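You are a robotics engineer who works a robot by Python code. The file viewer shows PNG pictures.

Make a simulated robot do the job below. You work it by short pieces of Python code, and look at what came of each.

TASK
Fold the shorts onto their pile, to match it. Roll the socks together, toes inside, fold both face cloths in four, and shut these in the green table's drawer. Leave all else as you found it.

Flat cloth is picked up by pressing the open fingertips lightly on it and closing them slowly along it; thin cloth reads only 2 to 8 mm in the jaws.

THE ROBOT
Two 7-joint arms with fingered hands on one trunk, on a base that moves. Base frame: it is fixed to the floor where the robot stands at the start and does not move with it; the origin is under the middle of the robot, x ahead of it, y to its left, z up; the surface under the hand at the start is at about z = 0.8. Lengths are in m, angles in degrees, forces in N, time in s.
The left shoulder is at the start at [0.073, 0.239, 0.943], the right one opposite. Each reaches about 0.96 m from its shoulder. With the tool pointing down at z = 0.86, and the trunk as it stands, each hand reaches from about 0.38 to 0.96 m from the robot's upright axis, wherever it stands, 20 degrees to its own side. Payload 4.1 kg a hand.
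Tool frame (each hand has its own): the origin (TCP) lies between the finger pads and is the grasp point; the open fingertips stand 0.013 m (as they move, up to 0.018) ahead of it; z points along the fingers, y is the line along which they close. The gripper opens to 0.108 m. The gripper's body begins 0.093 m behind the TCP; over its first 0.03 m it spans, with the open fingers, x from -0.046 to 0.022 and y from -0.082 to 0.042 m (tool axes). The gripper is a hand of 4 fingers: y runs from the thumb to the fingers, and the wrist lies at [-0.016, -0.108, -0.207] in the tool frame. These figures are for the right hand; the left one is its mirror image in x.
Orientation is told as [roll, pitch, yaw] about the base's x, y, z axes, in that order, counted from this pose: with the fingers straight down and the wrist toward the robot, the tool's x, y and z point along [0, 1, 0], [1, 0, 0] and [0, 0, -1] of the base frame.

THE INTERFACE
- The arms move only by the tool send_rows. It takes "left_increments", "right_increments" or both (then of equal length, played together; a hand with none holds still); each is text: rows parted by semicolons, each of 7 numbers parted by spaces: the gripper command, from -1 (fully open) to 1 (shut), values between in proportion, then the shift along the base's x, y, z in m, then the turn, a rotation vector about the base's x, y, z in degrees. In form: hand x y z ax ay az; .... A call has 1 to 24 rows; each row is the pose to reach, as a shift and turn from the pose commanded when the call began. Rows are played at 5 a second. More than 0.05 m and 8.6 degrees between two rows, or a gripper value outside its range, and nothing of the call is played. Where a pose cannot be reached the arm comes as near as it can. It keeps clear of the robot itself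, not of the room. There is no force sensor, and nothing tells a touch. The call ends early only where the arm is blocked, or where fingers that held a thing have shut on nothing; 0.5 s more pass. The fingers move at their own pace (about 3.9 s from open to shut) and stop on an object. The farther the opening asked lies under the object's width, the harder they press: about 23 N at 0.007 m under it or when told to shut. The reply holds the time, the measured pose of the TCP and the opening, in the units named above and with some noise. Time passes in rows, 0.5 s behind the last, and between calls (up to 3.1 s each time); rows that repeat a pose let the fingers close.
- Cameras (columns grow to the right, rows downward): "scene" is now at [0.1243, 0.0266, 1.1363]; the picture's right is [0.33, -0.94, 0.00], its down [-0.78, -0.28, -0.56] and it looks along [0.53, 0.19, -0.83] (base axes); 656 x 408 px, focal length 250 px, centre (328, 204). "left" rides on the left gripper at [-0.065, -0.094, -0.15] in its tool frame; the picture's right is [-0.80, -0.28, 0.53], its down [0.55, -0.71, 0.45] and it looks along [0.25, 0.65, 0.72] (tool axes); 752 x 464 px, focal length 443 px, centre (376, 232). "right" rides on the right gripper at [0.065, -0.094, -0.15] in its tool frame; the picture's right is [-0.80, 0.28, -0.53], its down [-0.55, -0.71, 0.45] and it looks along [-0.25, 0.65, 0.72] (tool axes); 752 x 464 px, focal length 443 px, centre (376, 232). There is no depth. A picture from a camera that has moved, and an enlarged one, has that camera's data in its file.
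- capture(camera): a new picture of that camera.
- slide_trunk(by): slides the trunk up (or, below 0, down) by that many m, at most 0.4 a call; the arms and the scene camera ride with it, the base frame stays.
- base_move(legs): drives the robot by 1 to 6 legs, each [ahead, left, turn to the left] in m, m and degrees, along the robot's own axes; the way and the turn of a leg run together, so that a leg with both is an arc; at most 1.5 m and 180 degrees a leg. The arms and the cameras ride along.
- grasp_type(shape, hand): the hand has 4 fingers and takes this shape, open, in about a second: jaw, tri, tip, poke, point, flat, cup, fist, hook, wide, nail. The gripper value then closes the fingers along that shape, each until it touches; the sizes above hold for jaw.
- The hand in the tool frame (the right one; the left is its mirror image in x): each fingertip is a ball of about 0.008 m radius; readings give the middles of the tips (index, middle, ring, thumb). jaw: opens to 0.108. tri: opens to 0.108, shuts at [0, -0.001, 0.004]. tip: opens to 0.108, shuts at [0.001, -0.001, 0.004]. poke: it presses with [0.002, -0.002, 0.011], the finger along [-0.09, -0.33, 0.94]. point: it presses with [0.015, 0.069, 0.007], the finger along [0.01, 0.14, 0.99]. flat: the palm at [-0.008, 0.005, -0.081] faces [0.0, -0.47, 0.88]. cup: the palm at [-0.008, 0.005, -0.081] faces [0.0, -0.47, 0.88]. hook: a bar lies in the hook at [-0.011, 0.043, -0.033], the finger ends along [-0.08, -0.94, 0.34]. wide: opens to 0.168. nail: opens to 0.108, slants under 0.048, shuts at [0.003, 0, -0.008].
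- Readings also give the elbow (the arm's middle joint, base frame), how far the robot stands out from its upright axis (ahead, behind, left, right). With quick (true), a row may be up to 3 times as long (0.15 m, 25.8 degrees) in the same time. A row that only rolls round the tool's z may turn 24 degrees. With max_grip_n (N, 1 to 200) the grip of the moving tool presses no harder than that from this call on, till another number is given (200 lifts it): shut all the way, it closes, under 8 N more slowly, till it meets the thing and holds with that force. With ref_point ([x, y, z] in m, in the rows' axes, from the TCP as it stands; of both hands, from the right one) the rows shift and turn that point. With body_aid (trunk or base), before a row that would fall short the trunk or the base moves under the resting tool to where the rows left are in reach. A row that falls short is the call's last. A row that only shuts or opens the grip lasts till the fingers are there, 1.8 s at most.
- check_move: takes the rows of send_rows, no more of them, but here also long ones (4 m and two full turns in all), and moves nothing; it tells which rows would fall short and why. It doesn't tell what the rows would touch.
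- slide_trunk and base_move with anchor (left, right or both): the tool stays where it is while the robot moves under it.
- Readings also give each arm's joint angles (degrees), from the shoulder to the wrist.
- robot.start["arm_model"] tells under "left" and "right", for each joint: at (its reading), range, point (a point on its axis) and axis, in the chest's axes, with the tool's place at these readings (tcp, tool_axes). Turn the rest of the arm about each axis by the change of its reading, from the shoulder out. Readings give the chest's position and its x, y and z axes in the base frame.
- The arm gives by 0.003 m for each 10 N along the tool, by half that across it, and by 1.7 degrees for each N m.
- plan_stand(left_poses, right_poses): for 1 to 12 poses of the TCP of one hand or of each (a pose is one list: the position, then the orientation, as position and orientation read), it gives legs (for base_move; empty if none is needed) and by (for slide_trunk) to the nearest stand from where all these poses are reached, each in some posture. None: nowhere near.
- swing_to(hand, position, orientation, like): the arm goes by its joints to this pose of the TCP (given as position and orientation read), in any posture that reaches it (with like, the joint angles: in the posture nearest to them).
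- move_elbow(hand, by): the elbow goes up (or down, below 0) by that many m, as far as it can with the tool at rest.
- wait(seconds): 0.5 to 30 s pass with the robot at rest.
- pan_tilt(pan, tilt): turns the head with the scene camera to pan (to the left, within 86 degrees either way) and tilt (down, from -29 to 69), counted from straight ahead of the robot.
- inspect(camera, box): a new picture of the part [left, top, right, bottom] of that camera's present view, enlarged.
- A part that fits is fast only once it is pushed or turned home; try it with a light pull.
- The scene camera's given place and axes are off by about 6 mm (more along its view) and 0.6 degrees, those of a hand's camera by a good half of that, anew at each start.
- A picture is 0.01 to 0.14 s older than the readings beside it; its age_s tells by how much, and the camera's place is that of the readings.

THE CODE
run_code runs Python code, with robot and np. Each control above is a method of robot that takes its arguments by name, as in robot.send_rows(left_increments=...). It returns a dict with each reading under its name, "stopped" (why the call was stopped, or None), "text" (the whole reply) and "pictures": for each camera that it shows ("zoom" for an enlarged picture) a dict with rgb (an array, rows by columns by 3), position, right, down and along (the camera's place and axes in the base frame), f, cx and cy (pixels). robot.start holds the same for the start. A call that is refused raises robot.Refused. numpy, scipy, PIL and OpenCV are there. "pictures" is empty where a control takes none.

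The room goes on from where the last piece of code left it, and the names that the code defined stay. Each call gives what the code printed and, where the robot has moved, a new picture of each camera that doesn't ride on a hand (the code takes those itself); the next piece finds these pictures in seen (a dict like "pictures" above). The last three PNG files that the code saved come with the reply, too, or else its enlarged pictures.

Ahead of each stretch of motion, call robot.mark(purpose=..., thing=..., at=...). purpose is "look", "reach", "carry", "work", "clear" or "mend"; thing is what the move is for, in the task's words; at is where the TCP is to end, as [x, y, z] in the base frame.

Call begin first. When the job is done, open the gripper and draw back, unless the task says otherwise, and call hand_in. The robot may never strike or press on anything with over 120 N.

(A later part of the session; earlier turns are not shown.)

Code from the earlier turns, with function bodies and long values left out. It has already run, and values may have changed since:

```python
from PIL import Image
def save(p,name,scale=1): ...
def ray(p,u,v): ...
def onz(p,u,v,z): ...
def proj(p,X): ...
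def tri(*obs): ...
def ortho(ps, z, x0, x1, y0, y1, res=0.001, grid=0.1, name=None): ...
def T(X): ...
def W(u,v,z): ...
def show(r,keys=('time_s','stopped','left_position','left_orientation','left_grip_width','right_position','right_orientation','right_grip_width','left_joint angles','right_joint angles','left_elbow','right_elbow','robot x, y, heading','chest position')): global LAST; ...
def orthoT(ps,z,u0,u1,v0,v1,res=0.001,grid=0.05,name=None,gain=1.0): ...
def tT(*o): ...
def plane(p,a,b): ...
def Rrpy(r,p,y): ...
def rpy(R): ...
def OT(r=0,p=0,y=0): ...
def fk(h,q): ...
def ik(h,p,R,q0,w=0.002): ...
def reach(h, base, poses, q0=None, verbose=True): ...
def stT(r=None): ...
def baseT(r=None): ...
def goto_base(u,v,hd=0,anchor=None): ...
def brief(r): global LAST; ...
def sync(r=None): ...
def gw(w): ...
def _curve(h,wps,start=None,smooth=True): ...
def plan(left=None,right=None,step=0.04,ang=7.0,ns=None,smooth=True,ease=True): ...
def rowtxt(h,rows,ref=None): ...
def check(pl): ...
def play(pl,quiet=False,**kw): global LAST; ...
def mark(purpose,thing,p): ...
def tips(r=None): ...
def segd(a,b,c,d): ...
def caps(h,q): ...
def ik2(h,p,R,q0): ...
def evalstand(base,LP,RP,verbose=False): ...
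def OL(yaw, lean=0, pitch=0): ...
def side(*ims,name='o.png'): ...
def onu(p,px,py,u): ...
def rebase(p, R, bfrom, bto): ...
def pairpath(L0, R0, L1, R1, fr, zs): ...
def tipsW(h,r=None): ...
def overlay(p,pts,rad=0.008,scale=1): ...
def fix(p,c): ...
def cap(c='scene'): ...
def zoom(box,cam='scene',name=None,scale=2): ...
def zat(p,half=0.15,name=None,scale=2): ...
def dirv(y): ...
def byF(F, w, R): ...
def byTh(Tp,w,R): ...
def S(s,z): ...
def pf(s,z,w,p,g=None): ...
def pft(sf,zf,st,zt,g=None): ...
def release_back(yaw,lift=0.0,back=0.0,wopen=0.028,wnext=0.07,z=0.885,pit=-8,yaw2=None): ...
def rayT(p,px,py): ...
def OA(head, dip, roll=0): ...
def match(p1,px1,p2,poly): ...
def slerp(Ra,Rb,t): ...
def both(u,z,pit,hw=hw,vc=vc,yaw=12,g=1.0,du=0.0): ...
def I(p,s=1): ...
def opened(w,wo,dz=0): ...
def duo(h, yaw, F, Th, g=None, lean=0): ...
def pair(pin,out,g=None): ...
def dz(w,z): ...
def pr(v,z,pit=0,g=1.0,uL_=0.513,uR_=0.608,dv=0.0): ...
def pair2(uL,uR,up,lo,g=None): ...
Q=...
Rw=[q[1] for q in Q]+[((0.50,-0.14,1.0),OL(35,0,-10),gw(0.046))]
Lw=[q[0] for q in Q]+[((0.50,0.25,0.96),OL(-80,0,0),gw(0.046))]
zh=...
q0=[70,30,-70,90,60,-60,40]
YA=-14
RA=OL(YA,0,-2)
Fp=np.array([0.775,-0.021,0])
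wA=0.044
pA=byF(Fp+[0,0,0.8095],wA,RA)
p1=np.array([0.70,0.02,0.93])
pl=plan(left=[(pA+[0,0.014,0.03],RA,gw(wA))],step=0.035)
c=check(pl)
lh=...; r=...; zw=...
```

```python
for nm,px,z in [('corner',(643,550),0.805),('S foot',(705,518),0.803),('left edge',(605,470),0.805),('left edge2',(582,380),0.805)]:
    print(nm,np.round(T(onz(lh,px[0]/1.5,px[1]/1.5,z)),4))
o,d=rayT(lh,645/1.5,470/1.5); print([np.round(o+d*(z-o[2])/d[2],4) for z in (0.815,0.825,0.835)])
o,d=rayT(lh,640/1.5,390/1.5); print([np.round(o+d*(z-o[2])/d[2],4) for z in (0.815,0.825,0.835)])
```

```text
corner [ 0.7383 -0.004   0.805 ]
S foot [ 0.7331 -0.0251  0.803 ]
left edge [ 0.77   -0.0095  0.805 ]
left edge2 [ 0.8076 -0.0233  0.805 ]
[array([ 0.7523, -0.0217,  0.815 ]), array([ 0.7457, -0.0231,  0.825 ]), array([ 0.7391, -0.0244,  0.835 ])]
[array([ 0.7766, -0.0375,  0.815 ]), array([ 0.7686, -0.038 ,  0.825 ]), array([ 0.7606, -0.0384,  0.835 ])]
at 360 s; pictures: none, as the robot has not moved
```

```python
Fp=np.array([0.772,-0.022,0]); zF=0.8100
w=[(byF(Fp+[0.002,0.009,zF+0.009],wA,RA),RA,gw(wA)),(byF(Fp+[0,0,zF],wA,RA),RA,gw(wA))]
w+=[(byF(Fp+[0,0,zF],0.008,RA),RA,gw(0.006)),(byF(Fp+[0,0,zF],0.008,RA),RA,1.0)]
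pl=plan(left=w,ns=[2,2,7,2],smooth=False)
r=play(pl,max_grip_n=200)
tips()
save(cap('left'),'l.png',1.5)
```

```text
t 363.1 stopped None base [  0.032   0.201 -15.2  ] chest z 1.2705
  left [ 0.7603 -0.0194  0.8147] [  0.1  -2.1 -13.6] w 0.0034 q [ 57.  12. -71.  61.  20. -61.  76.] elb [0.49 0.32 1.07]
  right [ 0.4454 -0.3732  1.0005] [  0.  -10.1  20.1] w 0.045 q [ 50. 101. -74. 120.  98. -15. -11.] elb [ 0.01 -0.43  1.35]
  err {'left': array([ 0.    , -0.0003,  0.0011])}
left tool [[-0.0096, 0.009, 0.0042], [0.0109, 0.0008, -0.0003], [0.0274, 0.0046, 0.0], [-0.0018, -0.0048, 0.0013]] 
   z [0.8028 0.807  0.8069 0.8052]
right tool [[0.0083, 0.0295, 0.0039], [-0.0092, 0.0308, 0.0041], [-0.0277, 0.0309, -0.0005], [-0.0036, -0.0305, 0.0029]] 
   z [0.9938 0.9939 0.9984 0.9843]
at 363 s; pictures: scene, l.png
```

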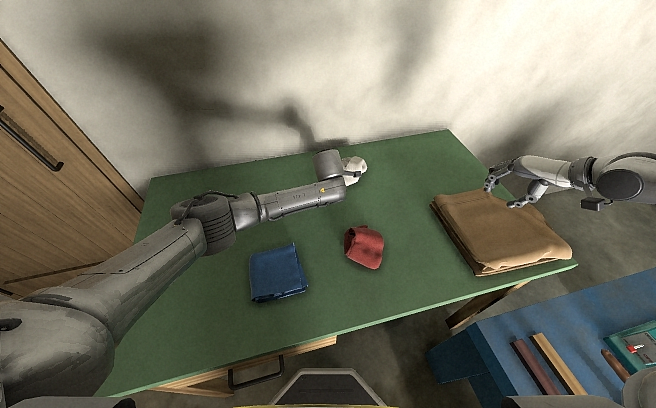

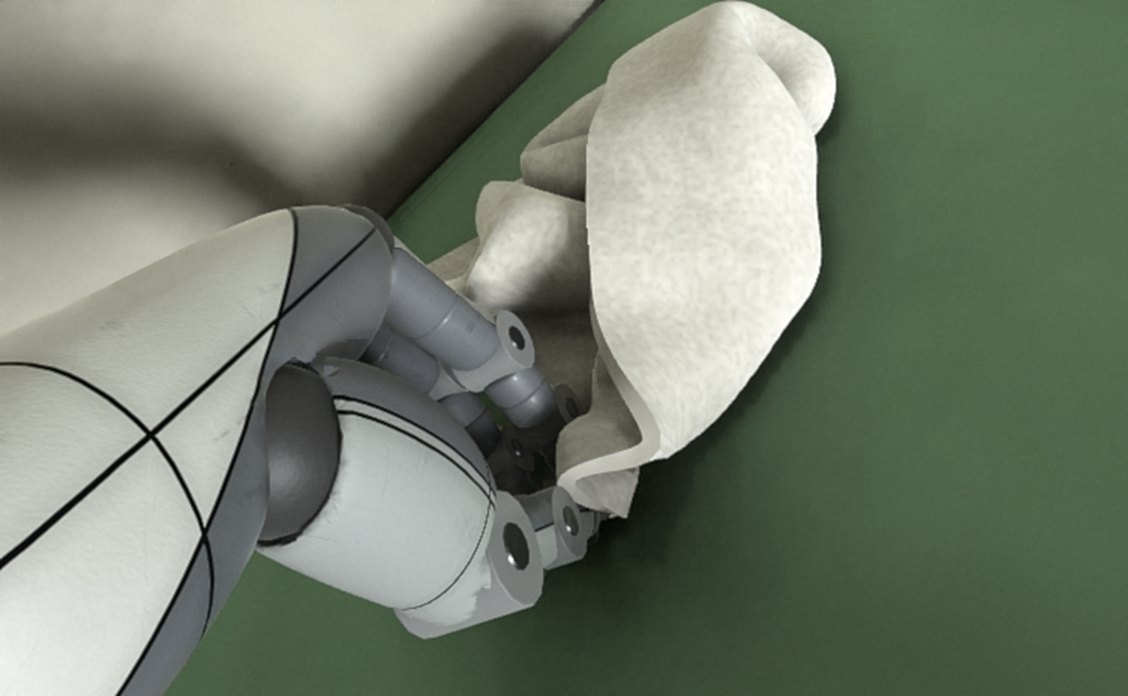

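```python
pH=np.array([0.66,0.03,1.27])
mark('work','white face cloth',pH)
pl=plan(left=[((0.762,-0.022,0.86),OL(-14,0,-4),1.0),((0.765,-0.03,0.93),OL(-14,0,-7),1.0)],step=[0.02,0.035])
r=play(pl)
save(cap('left'),'l.png',1.5); tips()
```

```text
t 364.6 stopped None base [  0.032   0.201 -15.2  ] chest z 1.2703
  left [ 0.765  -0.0298  0.9309] [ -0.   -6.9 -13.6] w 0.0 q [ 62.  17. -67.  76.  21. -72.  76.] elb [0.51 0.34 1.12]
  right [ 0.4455 -0.3734  1.0002] [  0.  -10.1  20.1] w 0.045 q [ 50. 101. -74. 120.  98. -15. -11.] elb [ 0.01 -0.43  1.35]
  err {'left': array([-0.    ,  0.0002,  0.0009])}
left tool [[-0.0121, 0.0076, 0.0047], [0.0107, -0.003, 0.0003], [0.0271, -0.0002, -0.0004], [-0.0034, 0.0042, -0.001]] 
   z [0.9191 0.9222 0.9233 0.9244]
right tool [[0.0083, 0.0295, 0.0039], [-0.0092, 0.0308, 0.0041], [-0.0277, 0.0309, -0.0005], [-0.0036, -0.0305, 0.0029]] 
   z [0.9935 0.9936 0.9981 0.984 ]
at 365 s; pictures: scene, l.png
```

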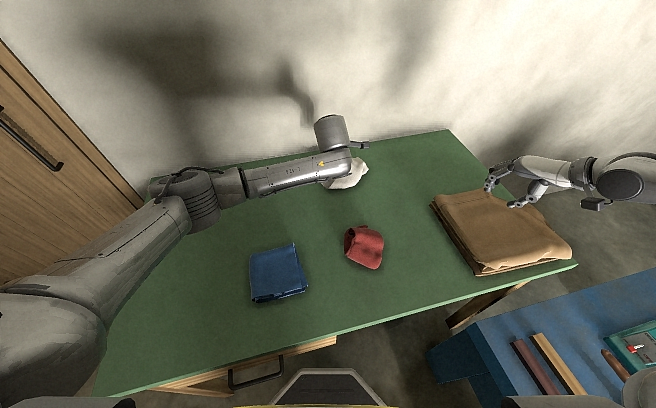

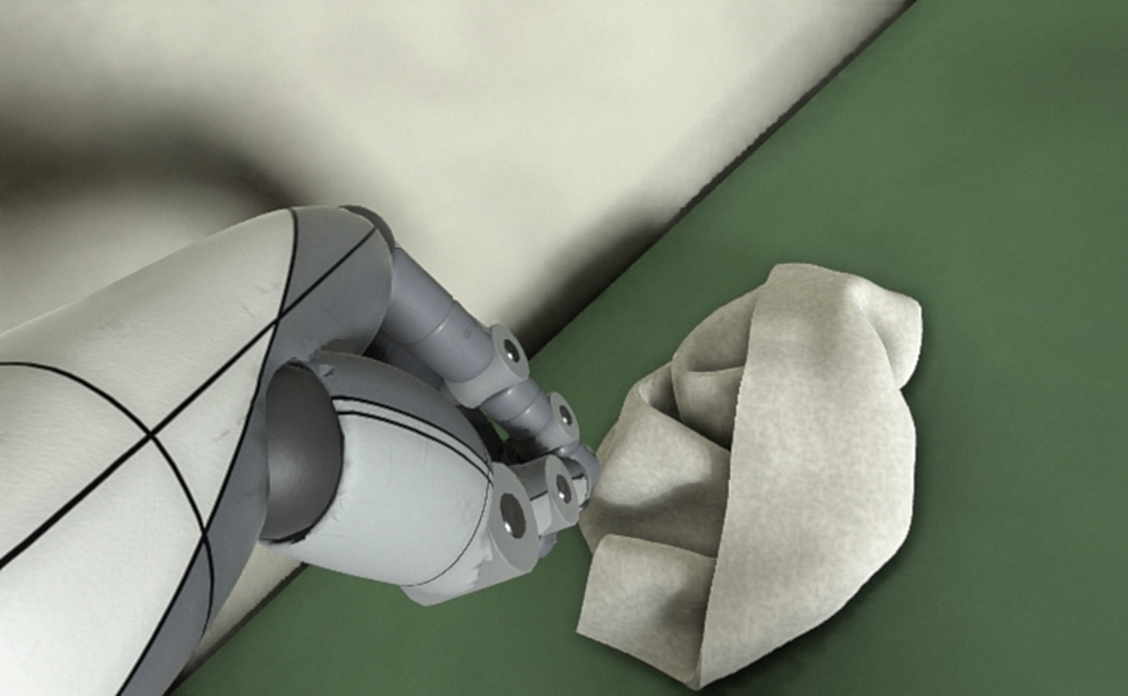

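```python
zl=zoom([330,250,660,464],'left','l.png',1.8); zw=zat((0.79,-0.05,0.83),0.10,'a.png',1.5); lh=cap('left'); print(T(lh['position']))
```

```text
[ 0.6437 -0.0722  1.0703]
at 365 s; pictures: l.png, a.png
```

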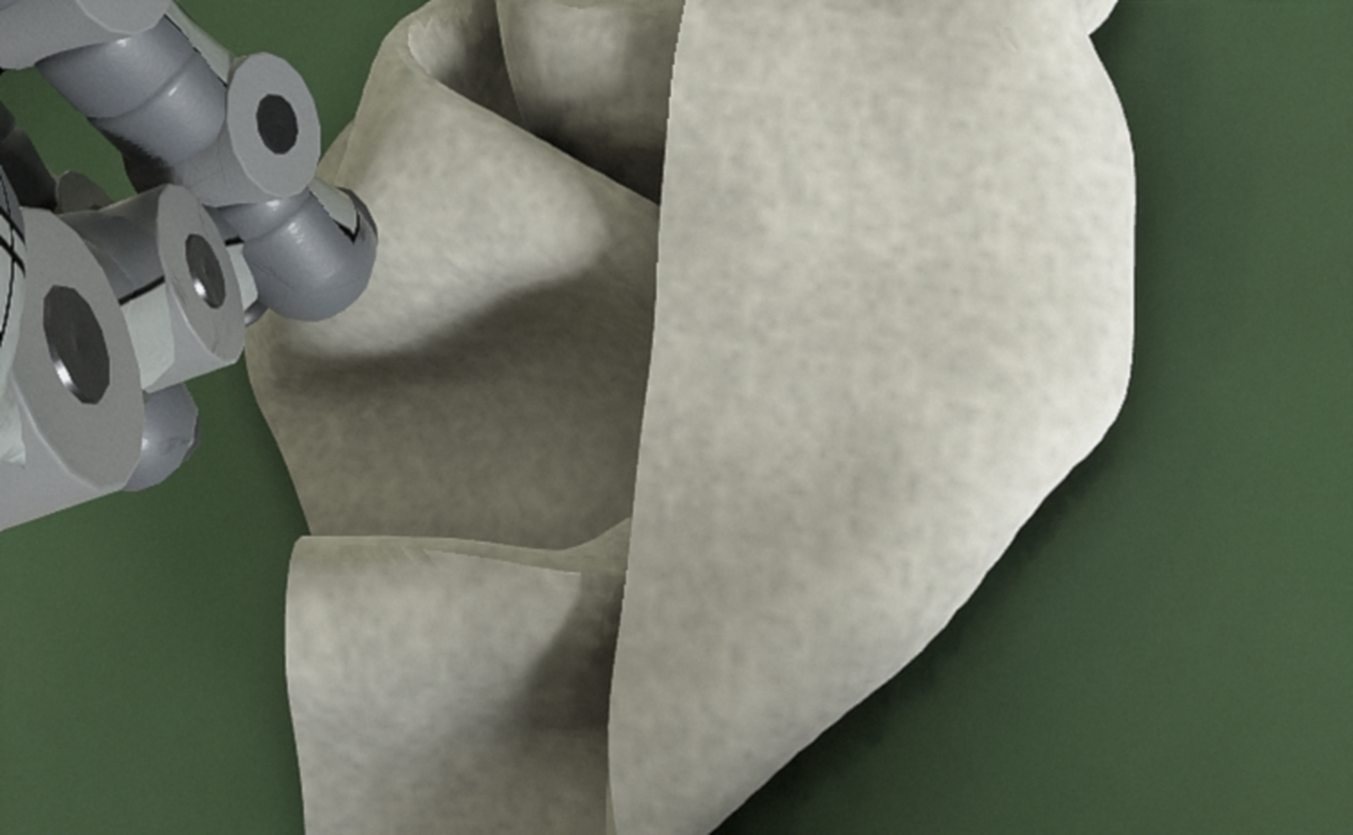

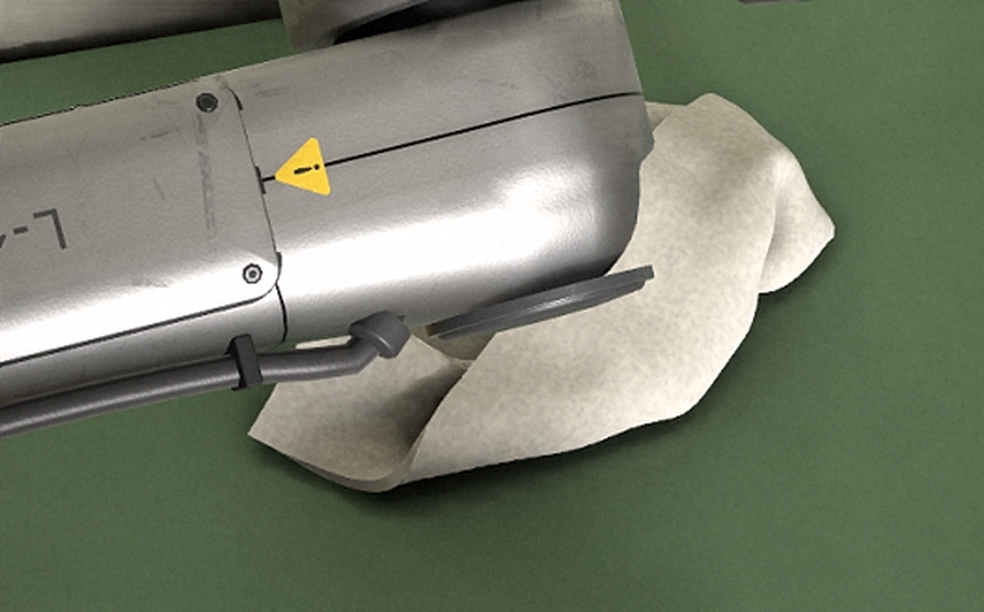

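```python
print('corner',tT((zw,248/1.5,433/1.5),(lh,577/1.5,632/1.5)))
print('ridge L',tT((zw,297/1.5,344/1.5),(lh,603/1.5,537/1.5)))
poly=np.array([(577,632),(640,657),(697,688)])/1.5
for px in [(290,452),(330,470),(370,481)]: print(match(zw,np.array(px)/1.5,lh,poly))
print('ridge R',tT((zw,462/1.5,368/1.5),(lh,714/1.5,560/1.5)))
print('bend',tT((zw,395/1.5,484/1.5),(lh,698/1.5,688/1.5)))
```

```text
corner (array([0.8157, 0.0347, 0.7797]), [array([-10.2, -15.6]), array([11.7,  6.3])])
ridge L (array([0.8618, 0.0037, 0.7657]), [array([-5.4, -8.6]), array([5.9, 3.1])])
(array([0.7959, 0.0195, 0.7748]), np.float64(0.42), array([427.977 , 438.7126]))
(array([0.7784, 0.0097, 0.7811]), np.float64(0.45), array([447.6322, 449.4023]))
(array([0.7623, 0.0005, 0.7904]), np.float64(1.32), array([464.6667, 458.6667]))
ridge R (array([ 0.7921, -0.0396,  0.8037]), [array([-0.3, -0.4]), array([0.4, 0.1])])
bend (array([ 0.7565, -0.0039,  0.797 ]), [array([-5.5, -4.9]), array([6.1, 1.7])])
at 365 s; pictures: none, as the robot has not moved
```

```python
lh=cap('left'); save(lh,'l.png',2); print(zl['rgb'].shape)
```

```text
(464, 752, 3)
at 365 s; pictures: l.png
```

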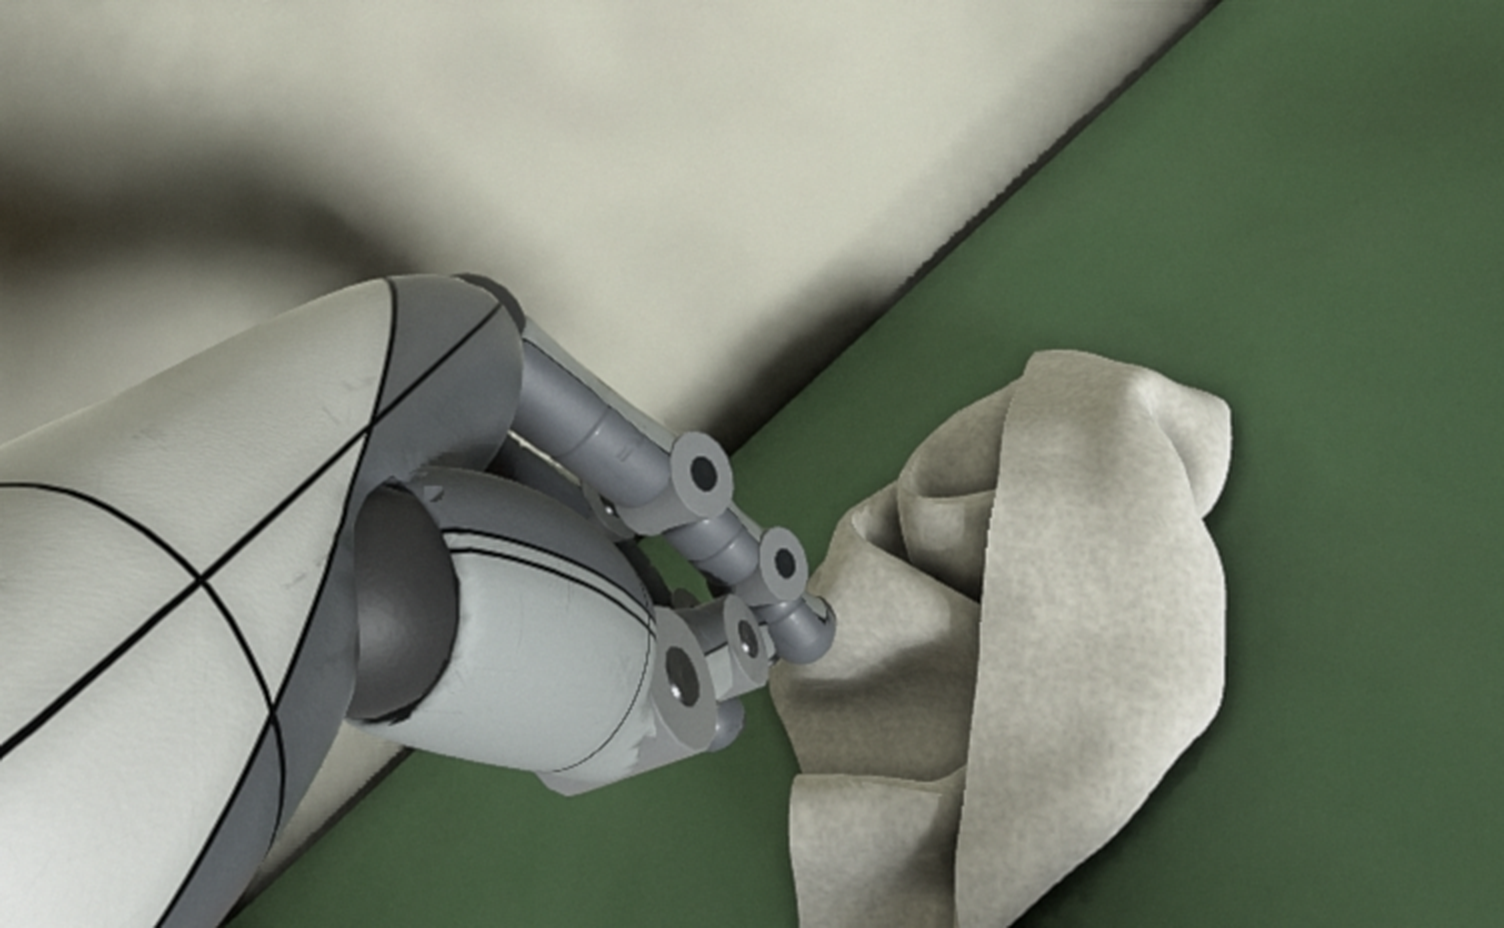

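```python
zw=zat((0.77,0.0,0.82),0.06,'a.png',1.5)
z_=zat((0.79,-0.05,0.83),0.10)
for nm,px in [('corner',(248,433)),('edge',(330,472)),('bend',(385,486)),('left',(297,347))]:
    print(nm,[np.round(T(onz(z_,px[0]/1.5,px[1]/1.5,z)),4) for z in (0.805,0.815)])
print(tT((z_,297/1.5,346/1.5),(lh,794/2,778/2)))
```

```text
corner [array([0.78  , 0.0368, 0.805 ]), array([0.7707, 0.0387, 0.815 ])]
edge [array([0.7562, 0.0152, 0.805 ]), array([0.7472, 0.0174, 0.815 ])]
bend [array([ 0.7456, -0.0004,  0.805 ]), array([0.7368, 0.002 , 0.815 ])]
left [array([0.8146, 0.0116, 0.805 ]), array([0.8047, 0.0139, 0.815 ])]
(array([0.8226, 0.0113, 0.8008]), [array([-2.9, -4.3]), array([3.4, 1.6])])
at 365 s; pictures: a.png
```

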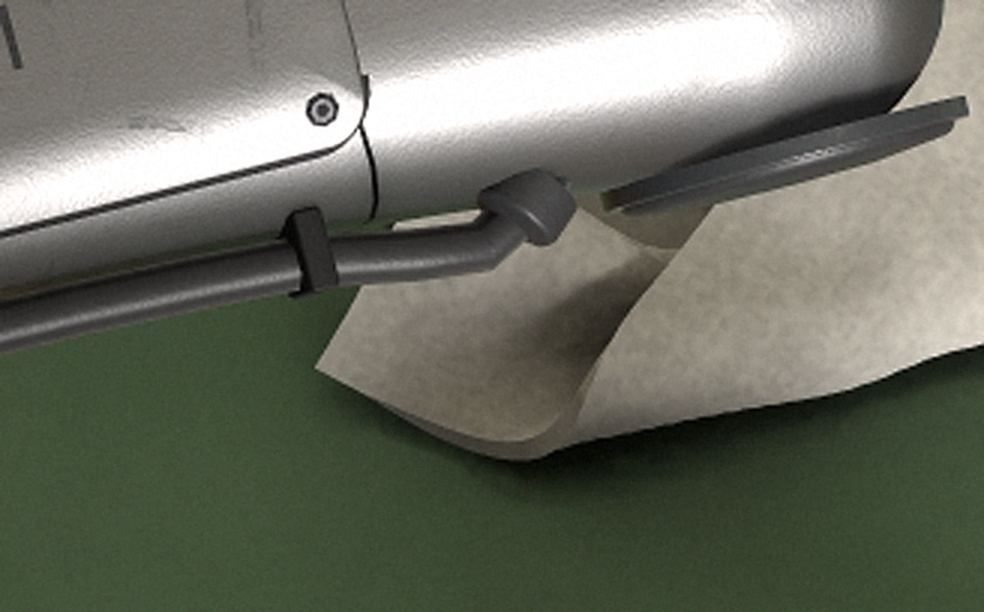

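```python
YA=-42; dA=dirv(YA); RA=OL(YA,0,-2); Fp=np.array([0.790,-0.005,0]); wA=0.046
pA=byF(Fp+[0,0,0.810],wA,RA)
mark('mend','white face cloth',pA)
pl=plan(left=[(pA+[-0.008,0.008,0.036],RA,gw(wA))],ns=[8])
c=check(pl); print(c['text'][:60])
if 'every row' in c['text']:
    r=play(pl)
    lh=cap('left'); save(lh,'l.png',1.5); zw=zat((0.77,0.0,0.82),0.07,'a.png',1.5); tips()
```

```text
check (8 rows): every row is in reach
left fingertips at the last pose, as now bent (base frame): [[0.73, -0.189, 0.846], [0.746, -0.168, 0.849], [0.764, -0.166, 0.85], [0.739, -0.186, 0.852]]
every row is in reach
left fingertips at the last pose, as n
t 367.4 stopped None base [  0.032   0.201 -15.2  ] chest z 1.2704
  left [0.7594 0.0238 0.8497] [ -0.1  -1.8 -42. ] w 0.044 q [ 58.  27. -72.  77.  37. -48.  47.] elb [0.52 0.41 1.11]
  right [ 0.4457 -0.373   1.0003] [  0.  -10.   20.1] w 0.045 q [ 50. 101. -74. 120.  98. -15. -11.] elb [ 0.01 -0.43  1.35]
  err {'left': array([0.0006, 0.    , 0.0008])}
left tool [[-0.0093, 0.0304, 0.0038], [0.0099, 0.0299, 0.0037], [0.0282, 0.0316, -0.0001], [0.0024, -0.0301, 0.0033]] 
   z [0.8389 0.8389 0.8427 0.8375]
right tool [[0.0083, 0.0295, 0.0039], [-0.0092, 0.0308, 0.0041], [-0.0277, 0.0309, -0.0005], [-0.0036, -0.0305, 0.0029]] 
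   z [0.9936 0.9936 0.9982 0.9841]
at 367 s; pictures: scene, l.png, a.png
```

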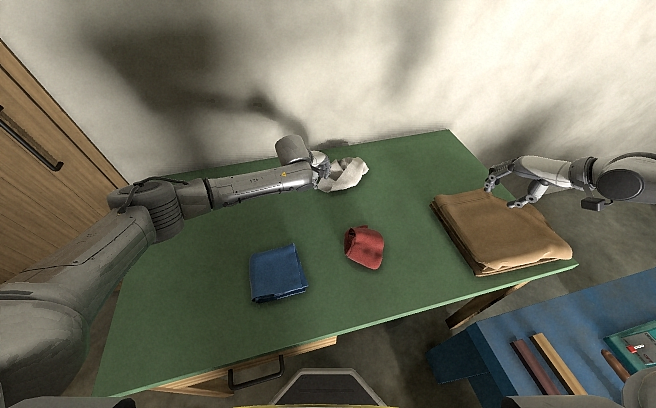

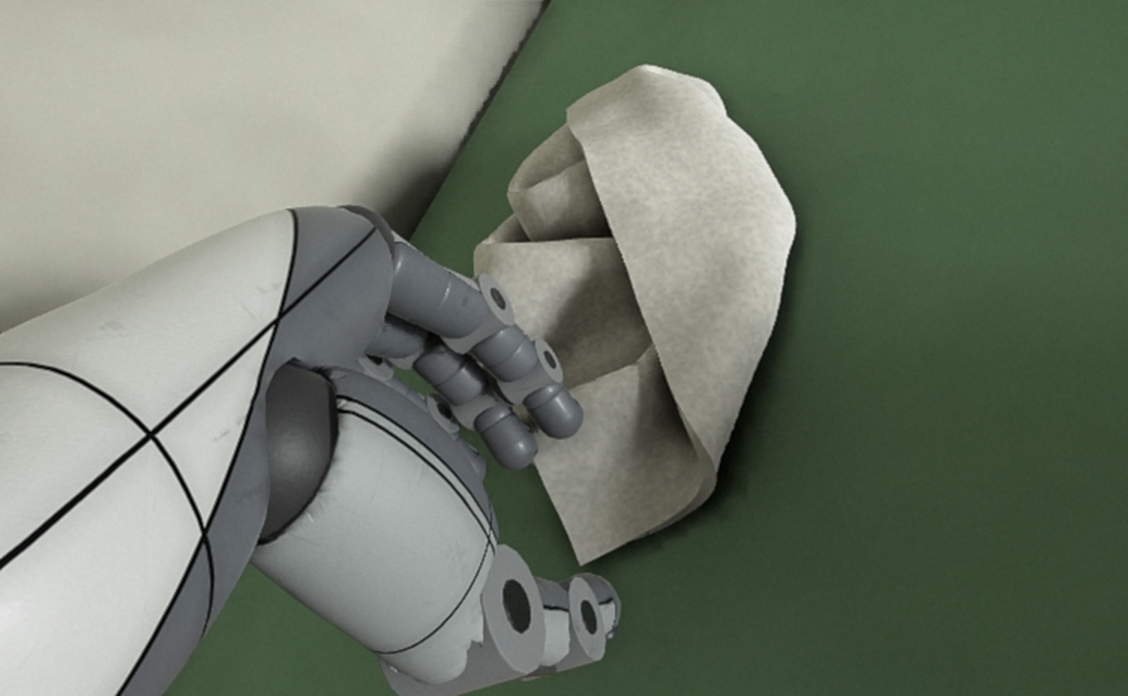

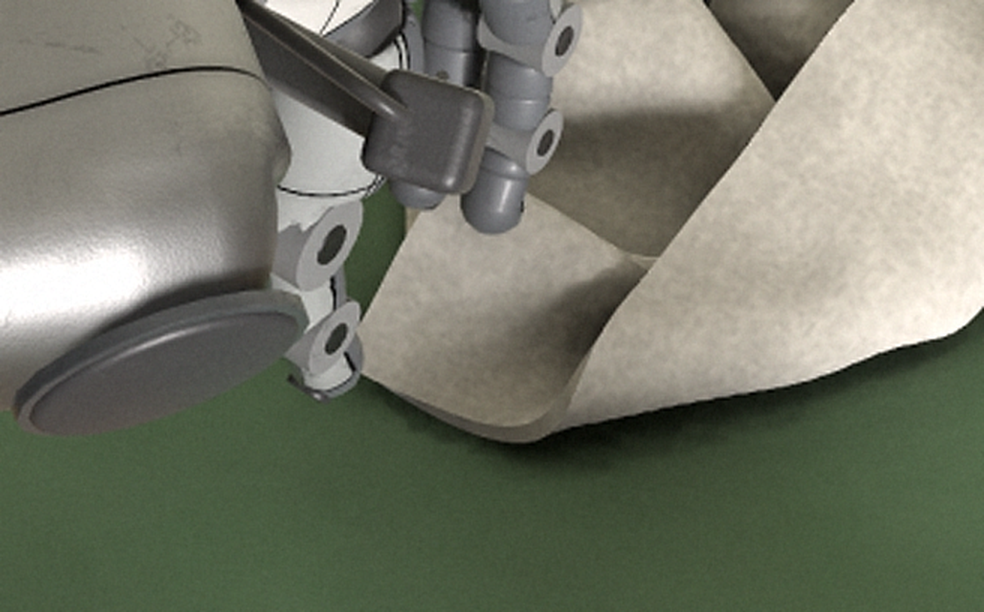

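```python
print('corner',tT((z_,248/1.5,433/1.5),(lh,581/1.5,565/1.5)))
print('ridge R',tT((zw,645/1.5,266/1.5),(lh,637/1.5,366/1.5)))
print('bend',tT((zw,535/1.5,440/1.5),(lh,712/1.5,497/1.5)))
for px in [(581,565),(640,538),(690,512),(535,462)]: print(np.round(T(onz(lh,px[0]/1.5,px[1]/1.5,0.805)),4))
x=RA[:,0]
pts=[W(*(Fp+x*a+[0,0,0.812])) for a in (-0.009,0.01,0.028)]+[W(*(Fp-dA*0.062+[0,0,0.808]))]
overlay(lh,pts,scale=1.5).save('l.png')
```

```text
corner (array([0.7706, 0.037 , 0.8131]), [array([3.7, 2.1]), array([-3.9,  1.7])])
ridge R (array([ 0.7782, -0.0355,  0.8172]), [array([-2.2,  2.5]), array([-0.5, -2.2])])
bend (array([0.7324, 0.0023, 0.818 ]), [array([ 0.9, -0.1]), array([-0.3,  0.5])])
[0.7745 0.0354 0.805 ]
[0.7574 0.0198 0.805 ]
[0.7441 0.0064 0.805 ]
[0.8127 0.0081 0.805 ]
at 367 s; pictures: l.png
```

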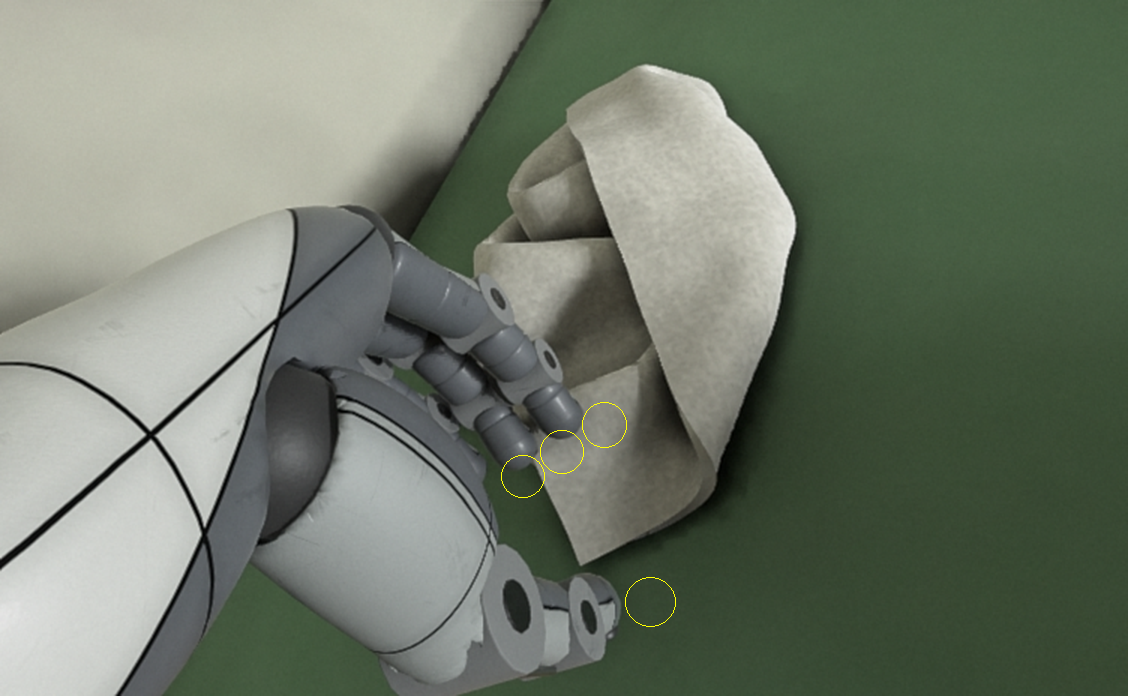

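```python
Fp=np.array([0.790,-0.005,0])-x*0.004+dA*0.002; zF=0.8115; RA=OL(YA,0,-3.5)
w=[(byF(Fp+[0,0,zF],wA,RA),RA,gw(wA))]
R2=OL(YA,0,-8)
w+=[(byF(Fp+[0,0,zF],0.008,R2),R2,gw(0.006)),(byF(Fp+[0,0,zF],0.008,R2),R2,1.0)]
pl=plan(left=w,ns=[3,7,2],smooth=False)
r=play(pl,max_grip_n=200)
tips()
save(cap('left'),'l.png',1.5); zw=zat((0.77,0.0,0.82),0.07,'a.png',1.5)
```

```text
t 370.6 stopped None base [  0.032   0.201 -15.2  ] chest z 1.2708
  left [ 0.7795 -0.0003  0.8147] [ -0.   -7.9 -41.8] w 0.0065 q [ 55.  21. -72.  66.  29. -37.  49.] elb [0.5  0.38 1.08]
  right [ 0.4455 -0.3732  1.0003] [  0.  -10.1  20.1] w 0.045 q [ 50. 101. -74. 120.  98. -15. -11.] elb [ 0.01 -0.43  1.35]
  err {'left': array([-0.0001,  0.0007,  0.0009])}
left tool [[-0.0091, 0.0098, 0.0035], [0.0098, 0.0076, 0.0031], [0.0267, 0.0074, -0.0006], [-0.0024, -0.0054, 0.0012]] 
   z [0.8046 0.8047 0.8083 0.8048]
right tool [[0.0083, 0.0295, 0.0039], [-0.0092, 0.0308, 0.0041], [-0.0277, 0.0309, -0.0005], [-0.0036, -0.0305, 0.0029]] 
   z [0.9936 0.9937 0.9982 0.9841]
at 371 s; pictures: scene, l.png, a.png
```

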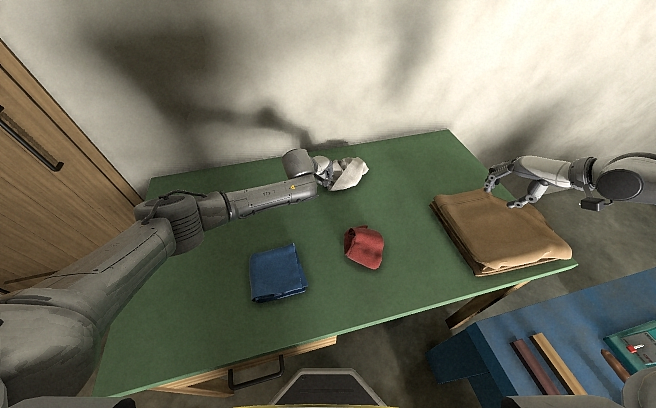

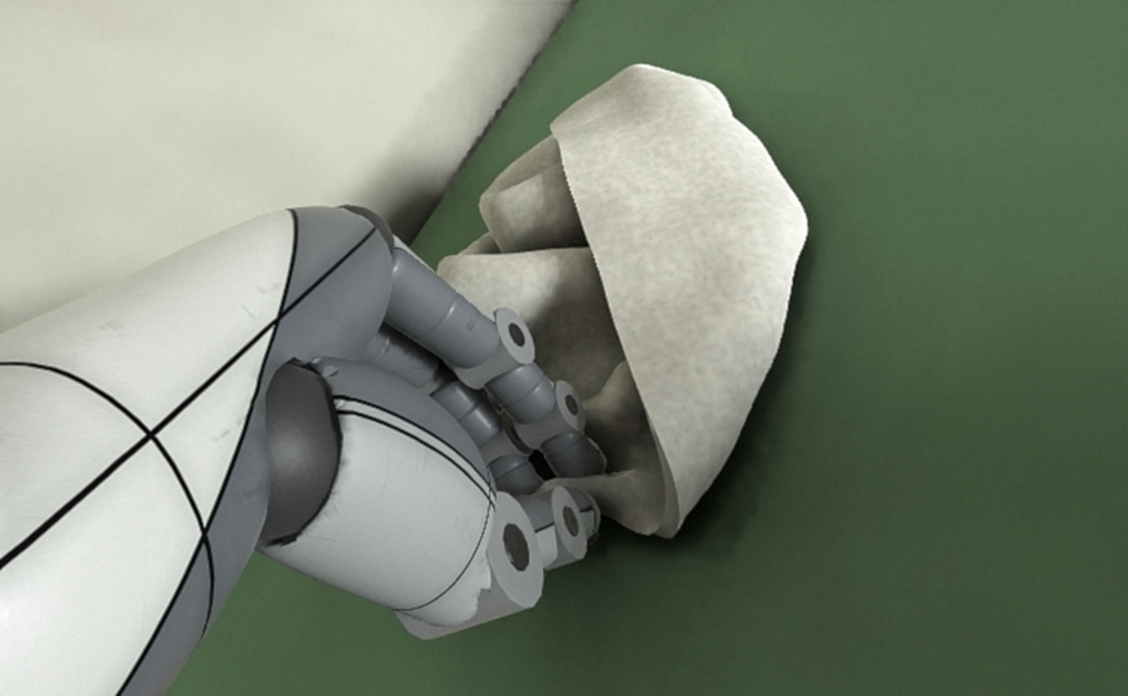

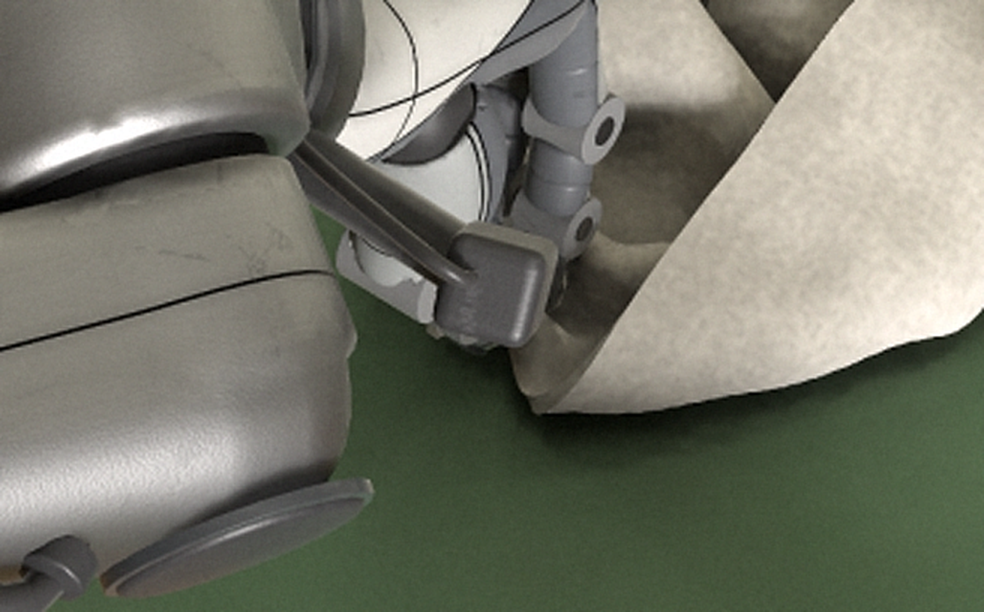

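```python
pH=np.array([0.66,0.08,1.27])
pl=plan(left=[((0.78,-0.003,0.86),OL(-42,0,-8),1.0),((0.76,-0.01,1.06),OL(-35,0,-10),1.0),(pH,OL(-25,0,-12),1.0)],step=[0.02,0.04,0.04])
c=check(pl); print(c['text'][:200])
if 'every row' in c['text']:
    mark('work','white face cloth',pH)
    r=play(pl); tips()
```

```text
check (14 rows): every row is in reach
left fingertips at the last pose, as now bent (base frame): [[0.659, -0.111, 1.268], [0.671, -0.095, 1.269], [0.68, -0.08, 1.272], [0.653, -0.096, 1.268]]
every row is in reach
left fingertips at the last pose, as now bent (base frame): [[0.659, -0.111, 1.268], [0.671, -0.095, 1.269], [0.68, -0.08, 1.272], [0.653, -0.096, 1.268]]
t 374.4 stopped None base [  0.032   0.201 -15.2  ] chest z 1.2703
  left [0.6609 0.0796 1.2705] [ -0.  -11.9 -25. ] w 0.0019 q [ 81.  45. -50. 121.  52. -97.  73.] elb [0.56 0.47 1.3 ]
  right [ 0.4461 -0.3733  0.9998] [  0.  -10.   20.1] w 0.045 q [ 51. 101. -75. 120.  99. -15. -11.] elb [ 0.01 -0.43  1.35]
  err {'left': array([ 0.0009, -0.0004,  0.0005])}
left tool [[-0.0103, 0.0089, 0.0045], [0.0113, 0.0067, 0.0033], [0.0271, 0.003, 0.0], [-0.0015, -0.0038, 0.0014]] 
   z [1.2599 1.2607 1.2631 1.2603]
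right tool [[0.0083, 0.0295, 0.0039], [-0.0092, 0.0308, 0.0041], [-0.0277, 0.0309, -0.0005], [-0.0036, -0.0305, 0.0029]] 
   z [0.9931 0.9931 0.9977 0.9836]
at 374 s; pictures: scene
```

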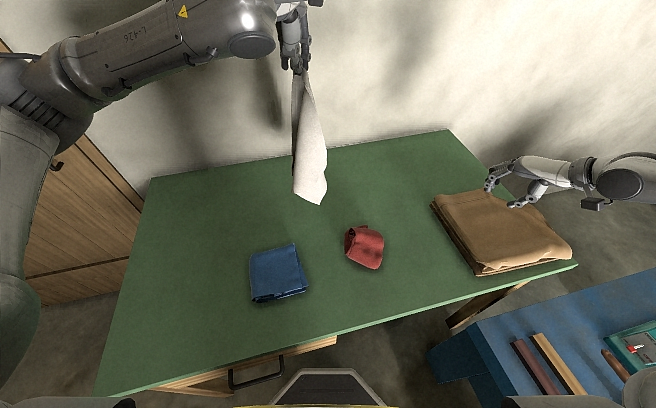

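```python
zh=zoom([190,60,430,215],'scene','a.png',2); save(cap('left'),'l.png',1); save(cap('right'),'r.png',1)
```

```text
at 379 s; pictures: a.png, l.png, r.png
```

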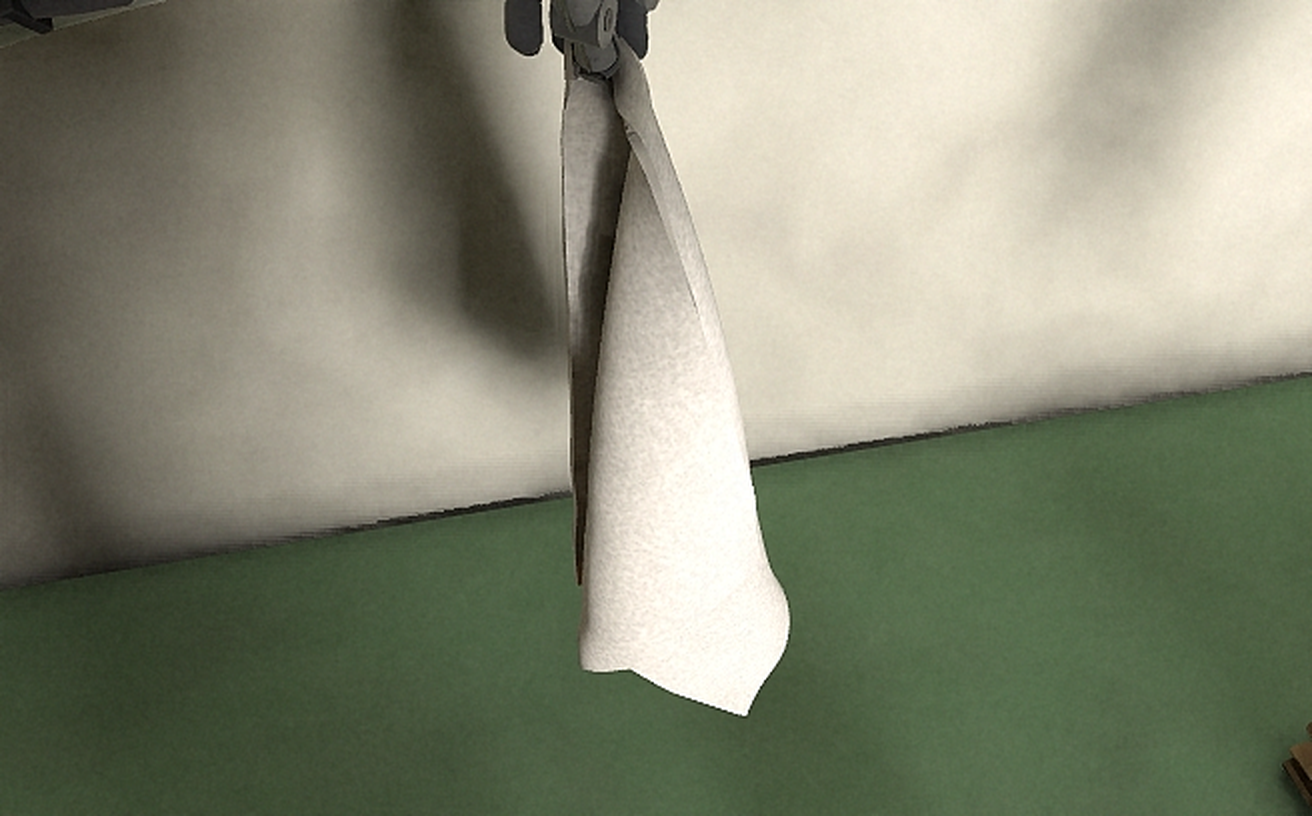

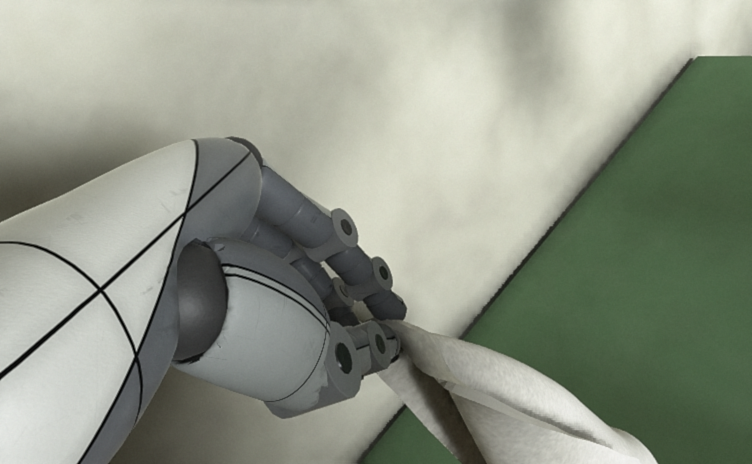

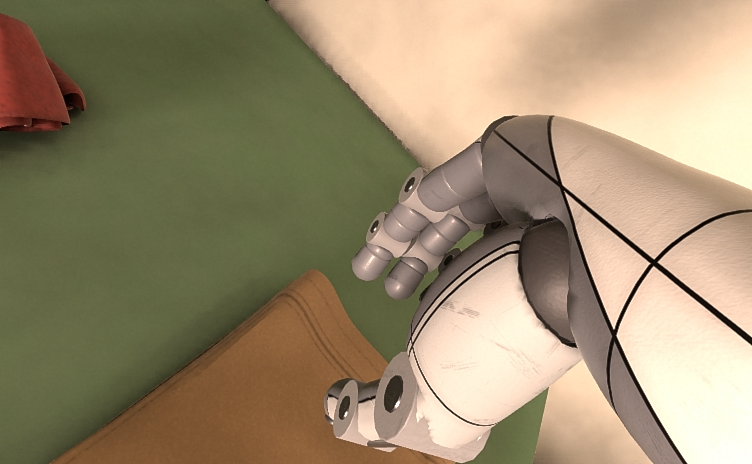

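```python
pR=np.array([0.55,-0.09,1.03])
for Rr in [OL(0,70,0),OL(-15,70,0),OL(-25,75,0)]:
    print(np.round(Rr[:,2],2),np.round(Rr[:,1],2))
    pl=plan(right=[(pR,Rr,gw(0.05))]); c=check(pl); print(c['text'][:160])
zh=zoom([270,150,350,210],'scene'); im=np.asarray(zh['rgb']).astype(float); Image.fromarray((np.clip((im-150)/105,0,1)**2*255).astype(np.uint8)).resize((1312,816),Image.LANCZOS).save('a.png')
```

```text
[ 0.    0.94 -0.34] [1. 0. 0.]
check (11 rows): every row is in reach
right fingertips at the last pose, as now bent (base frame): [[0.538, -0.232, 1.037], [0.537, -0.239, 1.02], [0.534, -0.248, 1.004], [0.478, -0.221, 1.026]]
every row is in reach
right fingertips at the last pose, as now bent (base frame): [[0.538, -0.232, 1.037], [0.537, -0.239, 1.02], [0.534, -0.248, 1.004], [0.47
[ 0.24  0.91 -0.34] [ 0.97 -0.26  0.  ]
check (11 rows): every row is in reach
right fingertips at the last pose, as now bent (base frame): [[0.536, -0.24, 1.037], [0.534, -0.246, 1.02], [0.529, -0.255, 1.004], [0.481, -0.214, 1.026]]
every row is in reach
right fingertips at the last pose, as now bent (base frame): [[0.536, -0.24, 1.037], [0.534, -0.246, 1.02], [0.529, -0.255, 1.004], [0.481
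[ 0.41  0.88 -0.26] [ 0.91 -0.42  0.  ]
check (12 rows): every row is in reach
right fingertips at the last pose, as now bent (base frame): [[0.534, -0.246, 1.038], [0.531, -0.25, 1.02], [0.526, -0.257, 1.003], [0.485, -0.209, 1.027]]
every row is in reach
right fingertips at the last pose, as now bent (base frame): [[0.534, -0.246, 1.038], [0.531, -0.25, 1.02], [0.526, -0.257, 1.003], [0.485
at 382 s; pictures: scene, a.png
```

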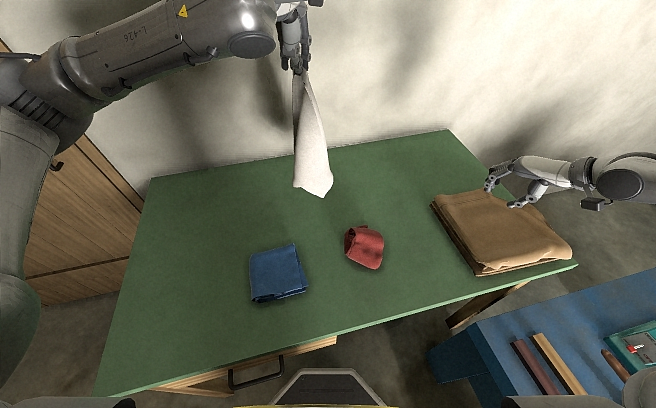

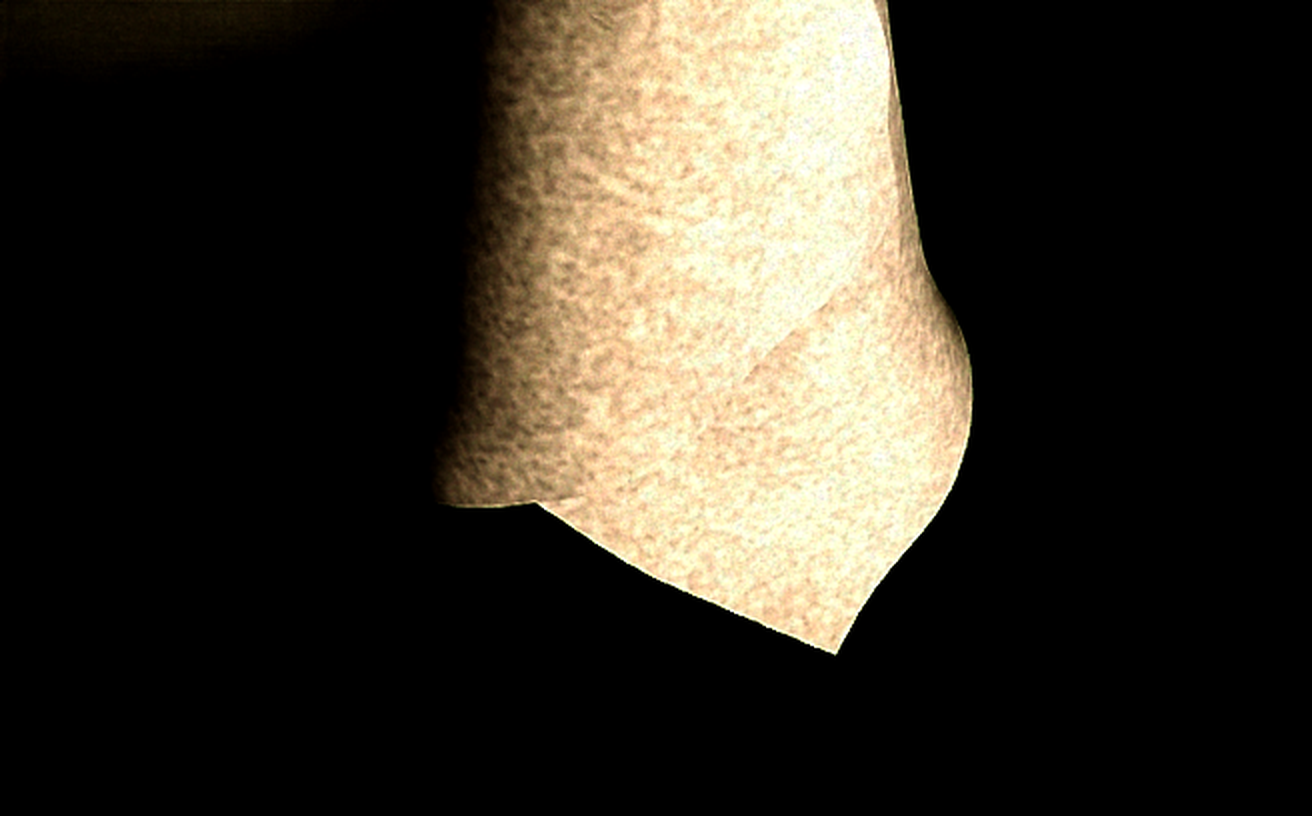

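```python
pR=np.array([0.575,-0.065,1.04])
pl=plan(right=[(pR,OL(-12,76,0),gw(0.05))],ang=8); c=check(pl); print(c['text'][:60])
if 'every row' in c['text']:
    mark('reach','white face cloth',pR)
    r=play(pl)
```

```text
check (10 rows): every row is in reach
right fingertips at the last pose, as now bent (base frame): [[0.567, -0.222, 1.048], [0.566, -0.226, 1.03], [0.562, -0.234, 1.013], [0.511, -0.197, 1.037]]
every row is in reach
right fingertips at the last pose, as 
t 387.4 stopped None base [  0.032   0.201 -15.2  ] chest z 1.2704
  left [0.66   0.08   1.2708] [  0.1 -11.8 -25.1] w 0.0019 q [ 81.  45. -50. 121.  52. -97.  73.] elb [0.56 0.47 1.3 ]
  right [ 0.5748 -0.0642  1.0405] [ 75.9   0.2 -12. ] w 0.0496 q [ 52.  71. -70. 119. 133.   7.  23.] elb [ 0.17 -0.41  1.22]
  err {'right': array([-0.0002,  0.0008,  0.0005])}
at 387 s; pictures: scene
```

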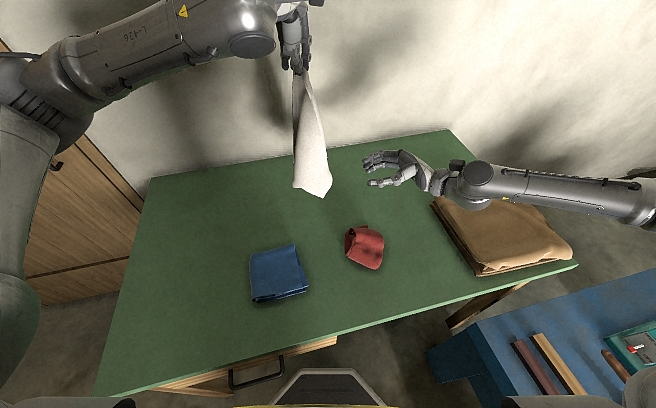

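```python
zh=zoom([230,90,410,210],'scene','a.png',1.5); rh=cap('right'); save(rh,'r.png',2)
```

```text
at 388 s; pictures: a.png, r.png
```

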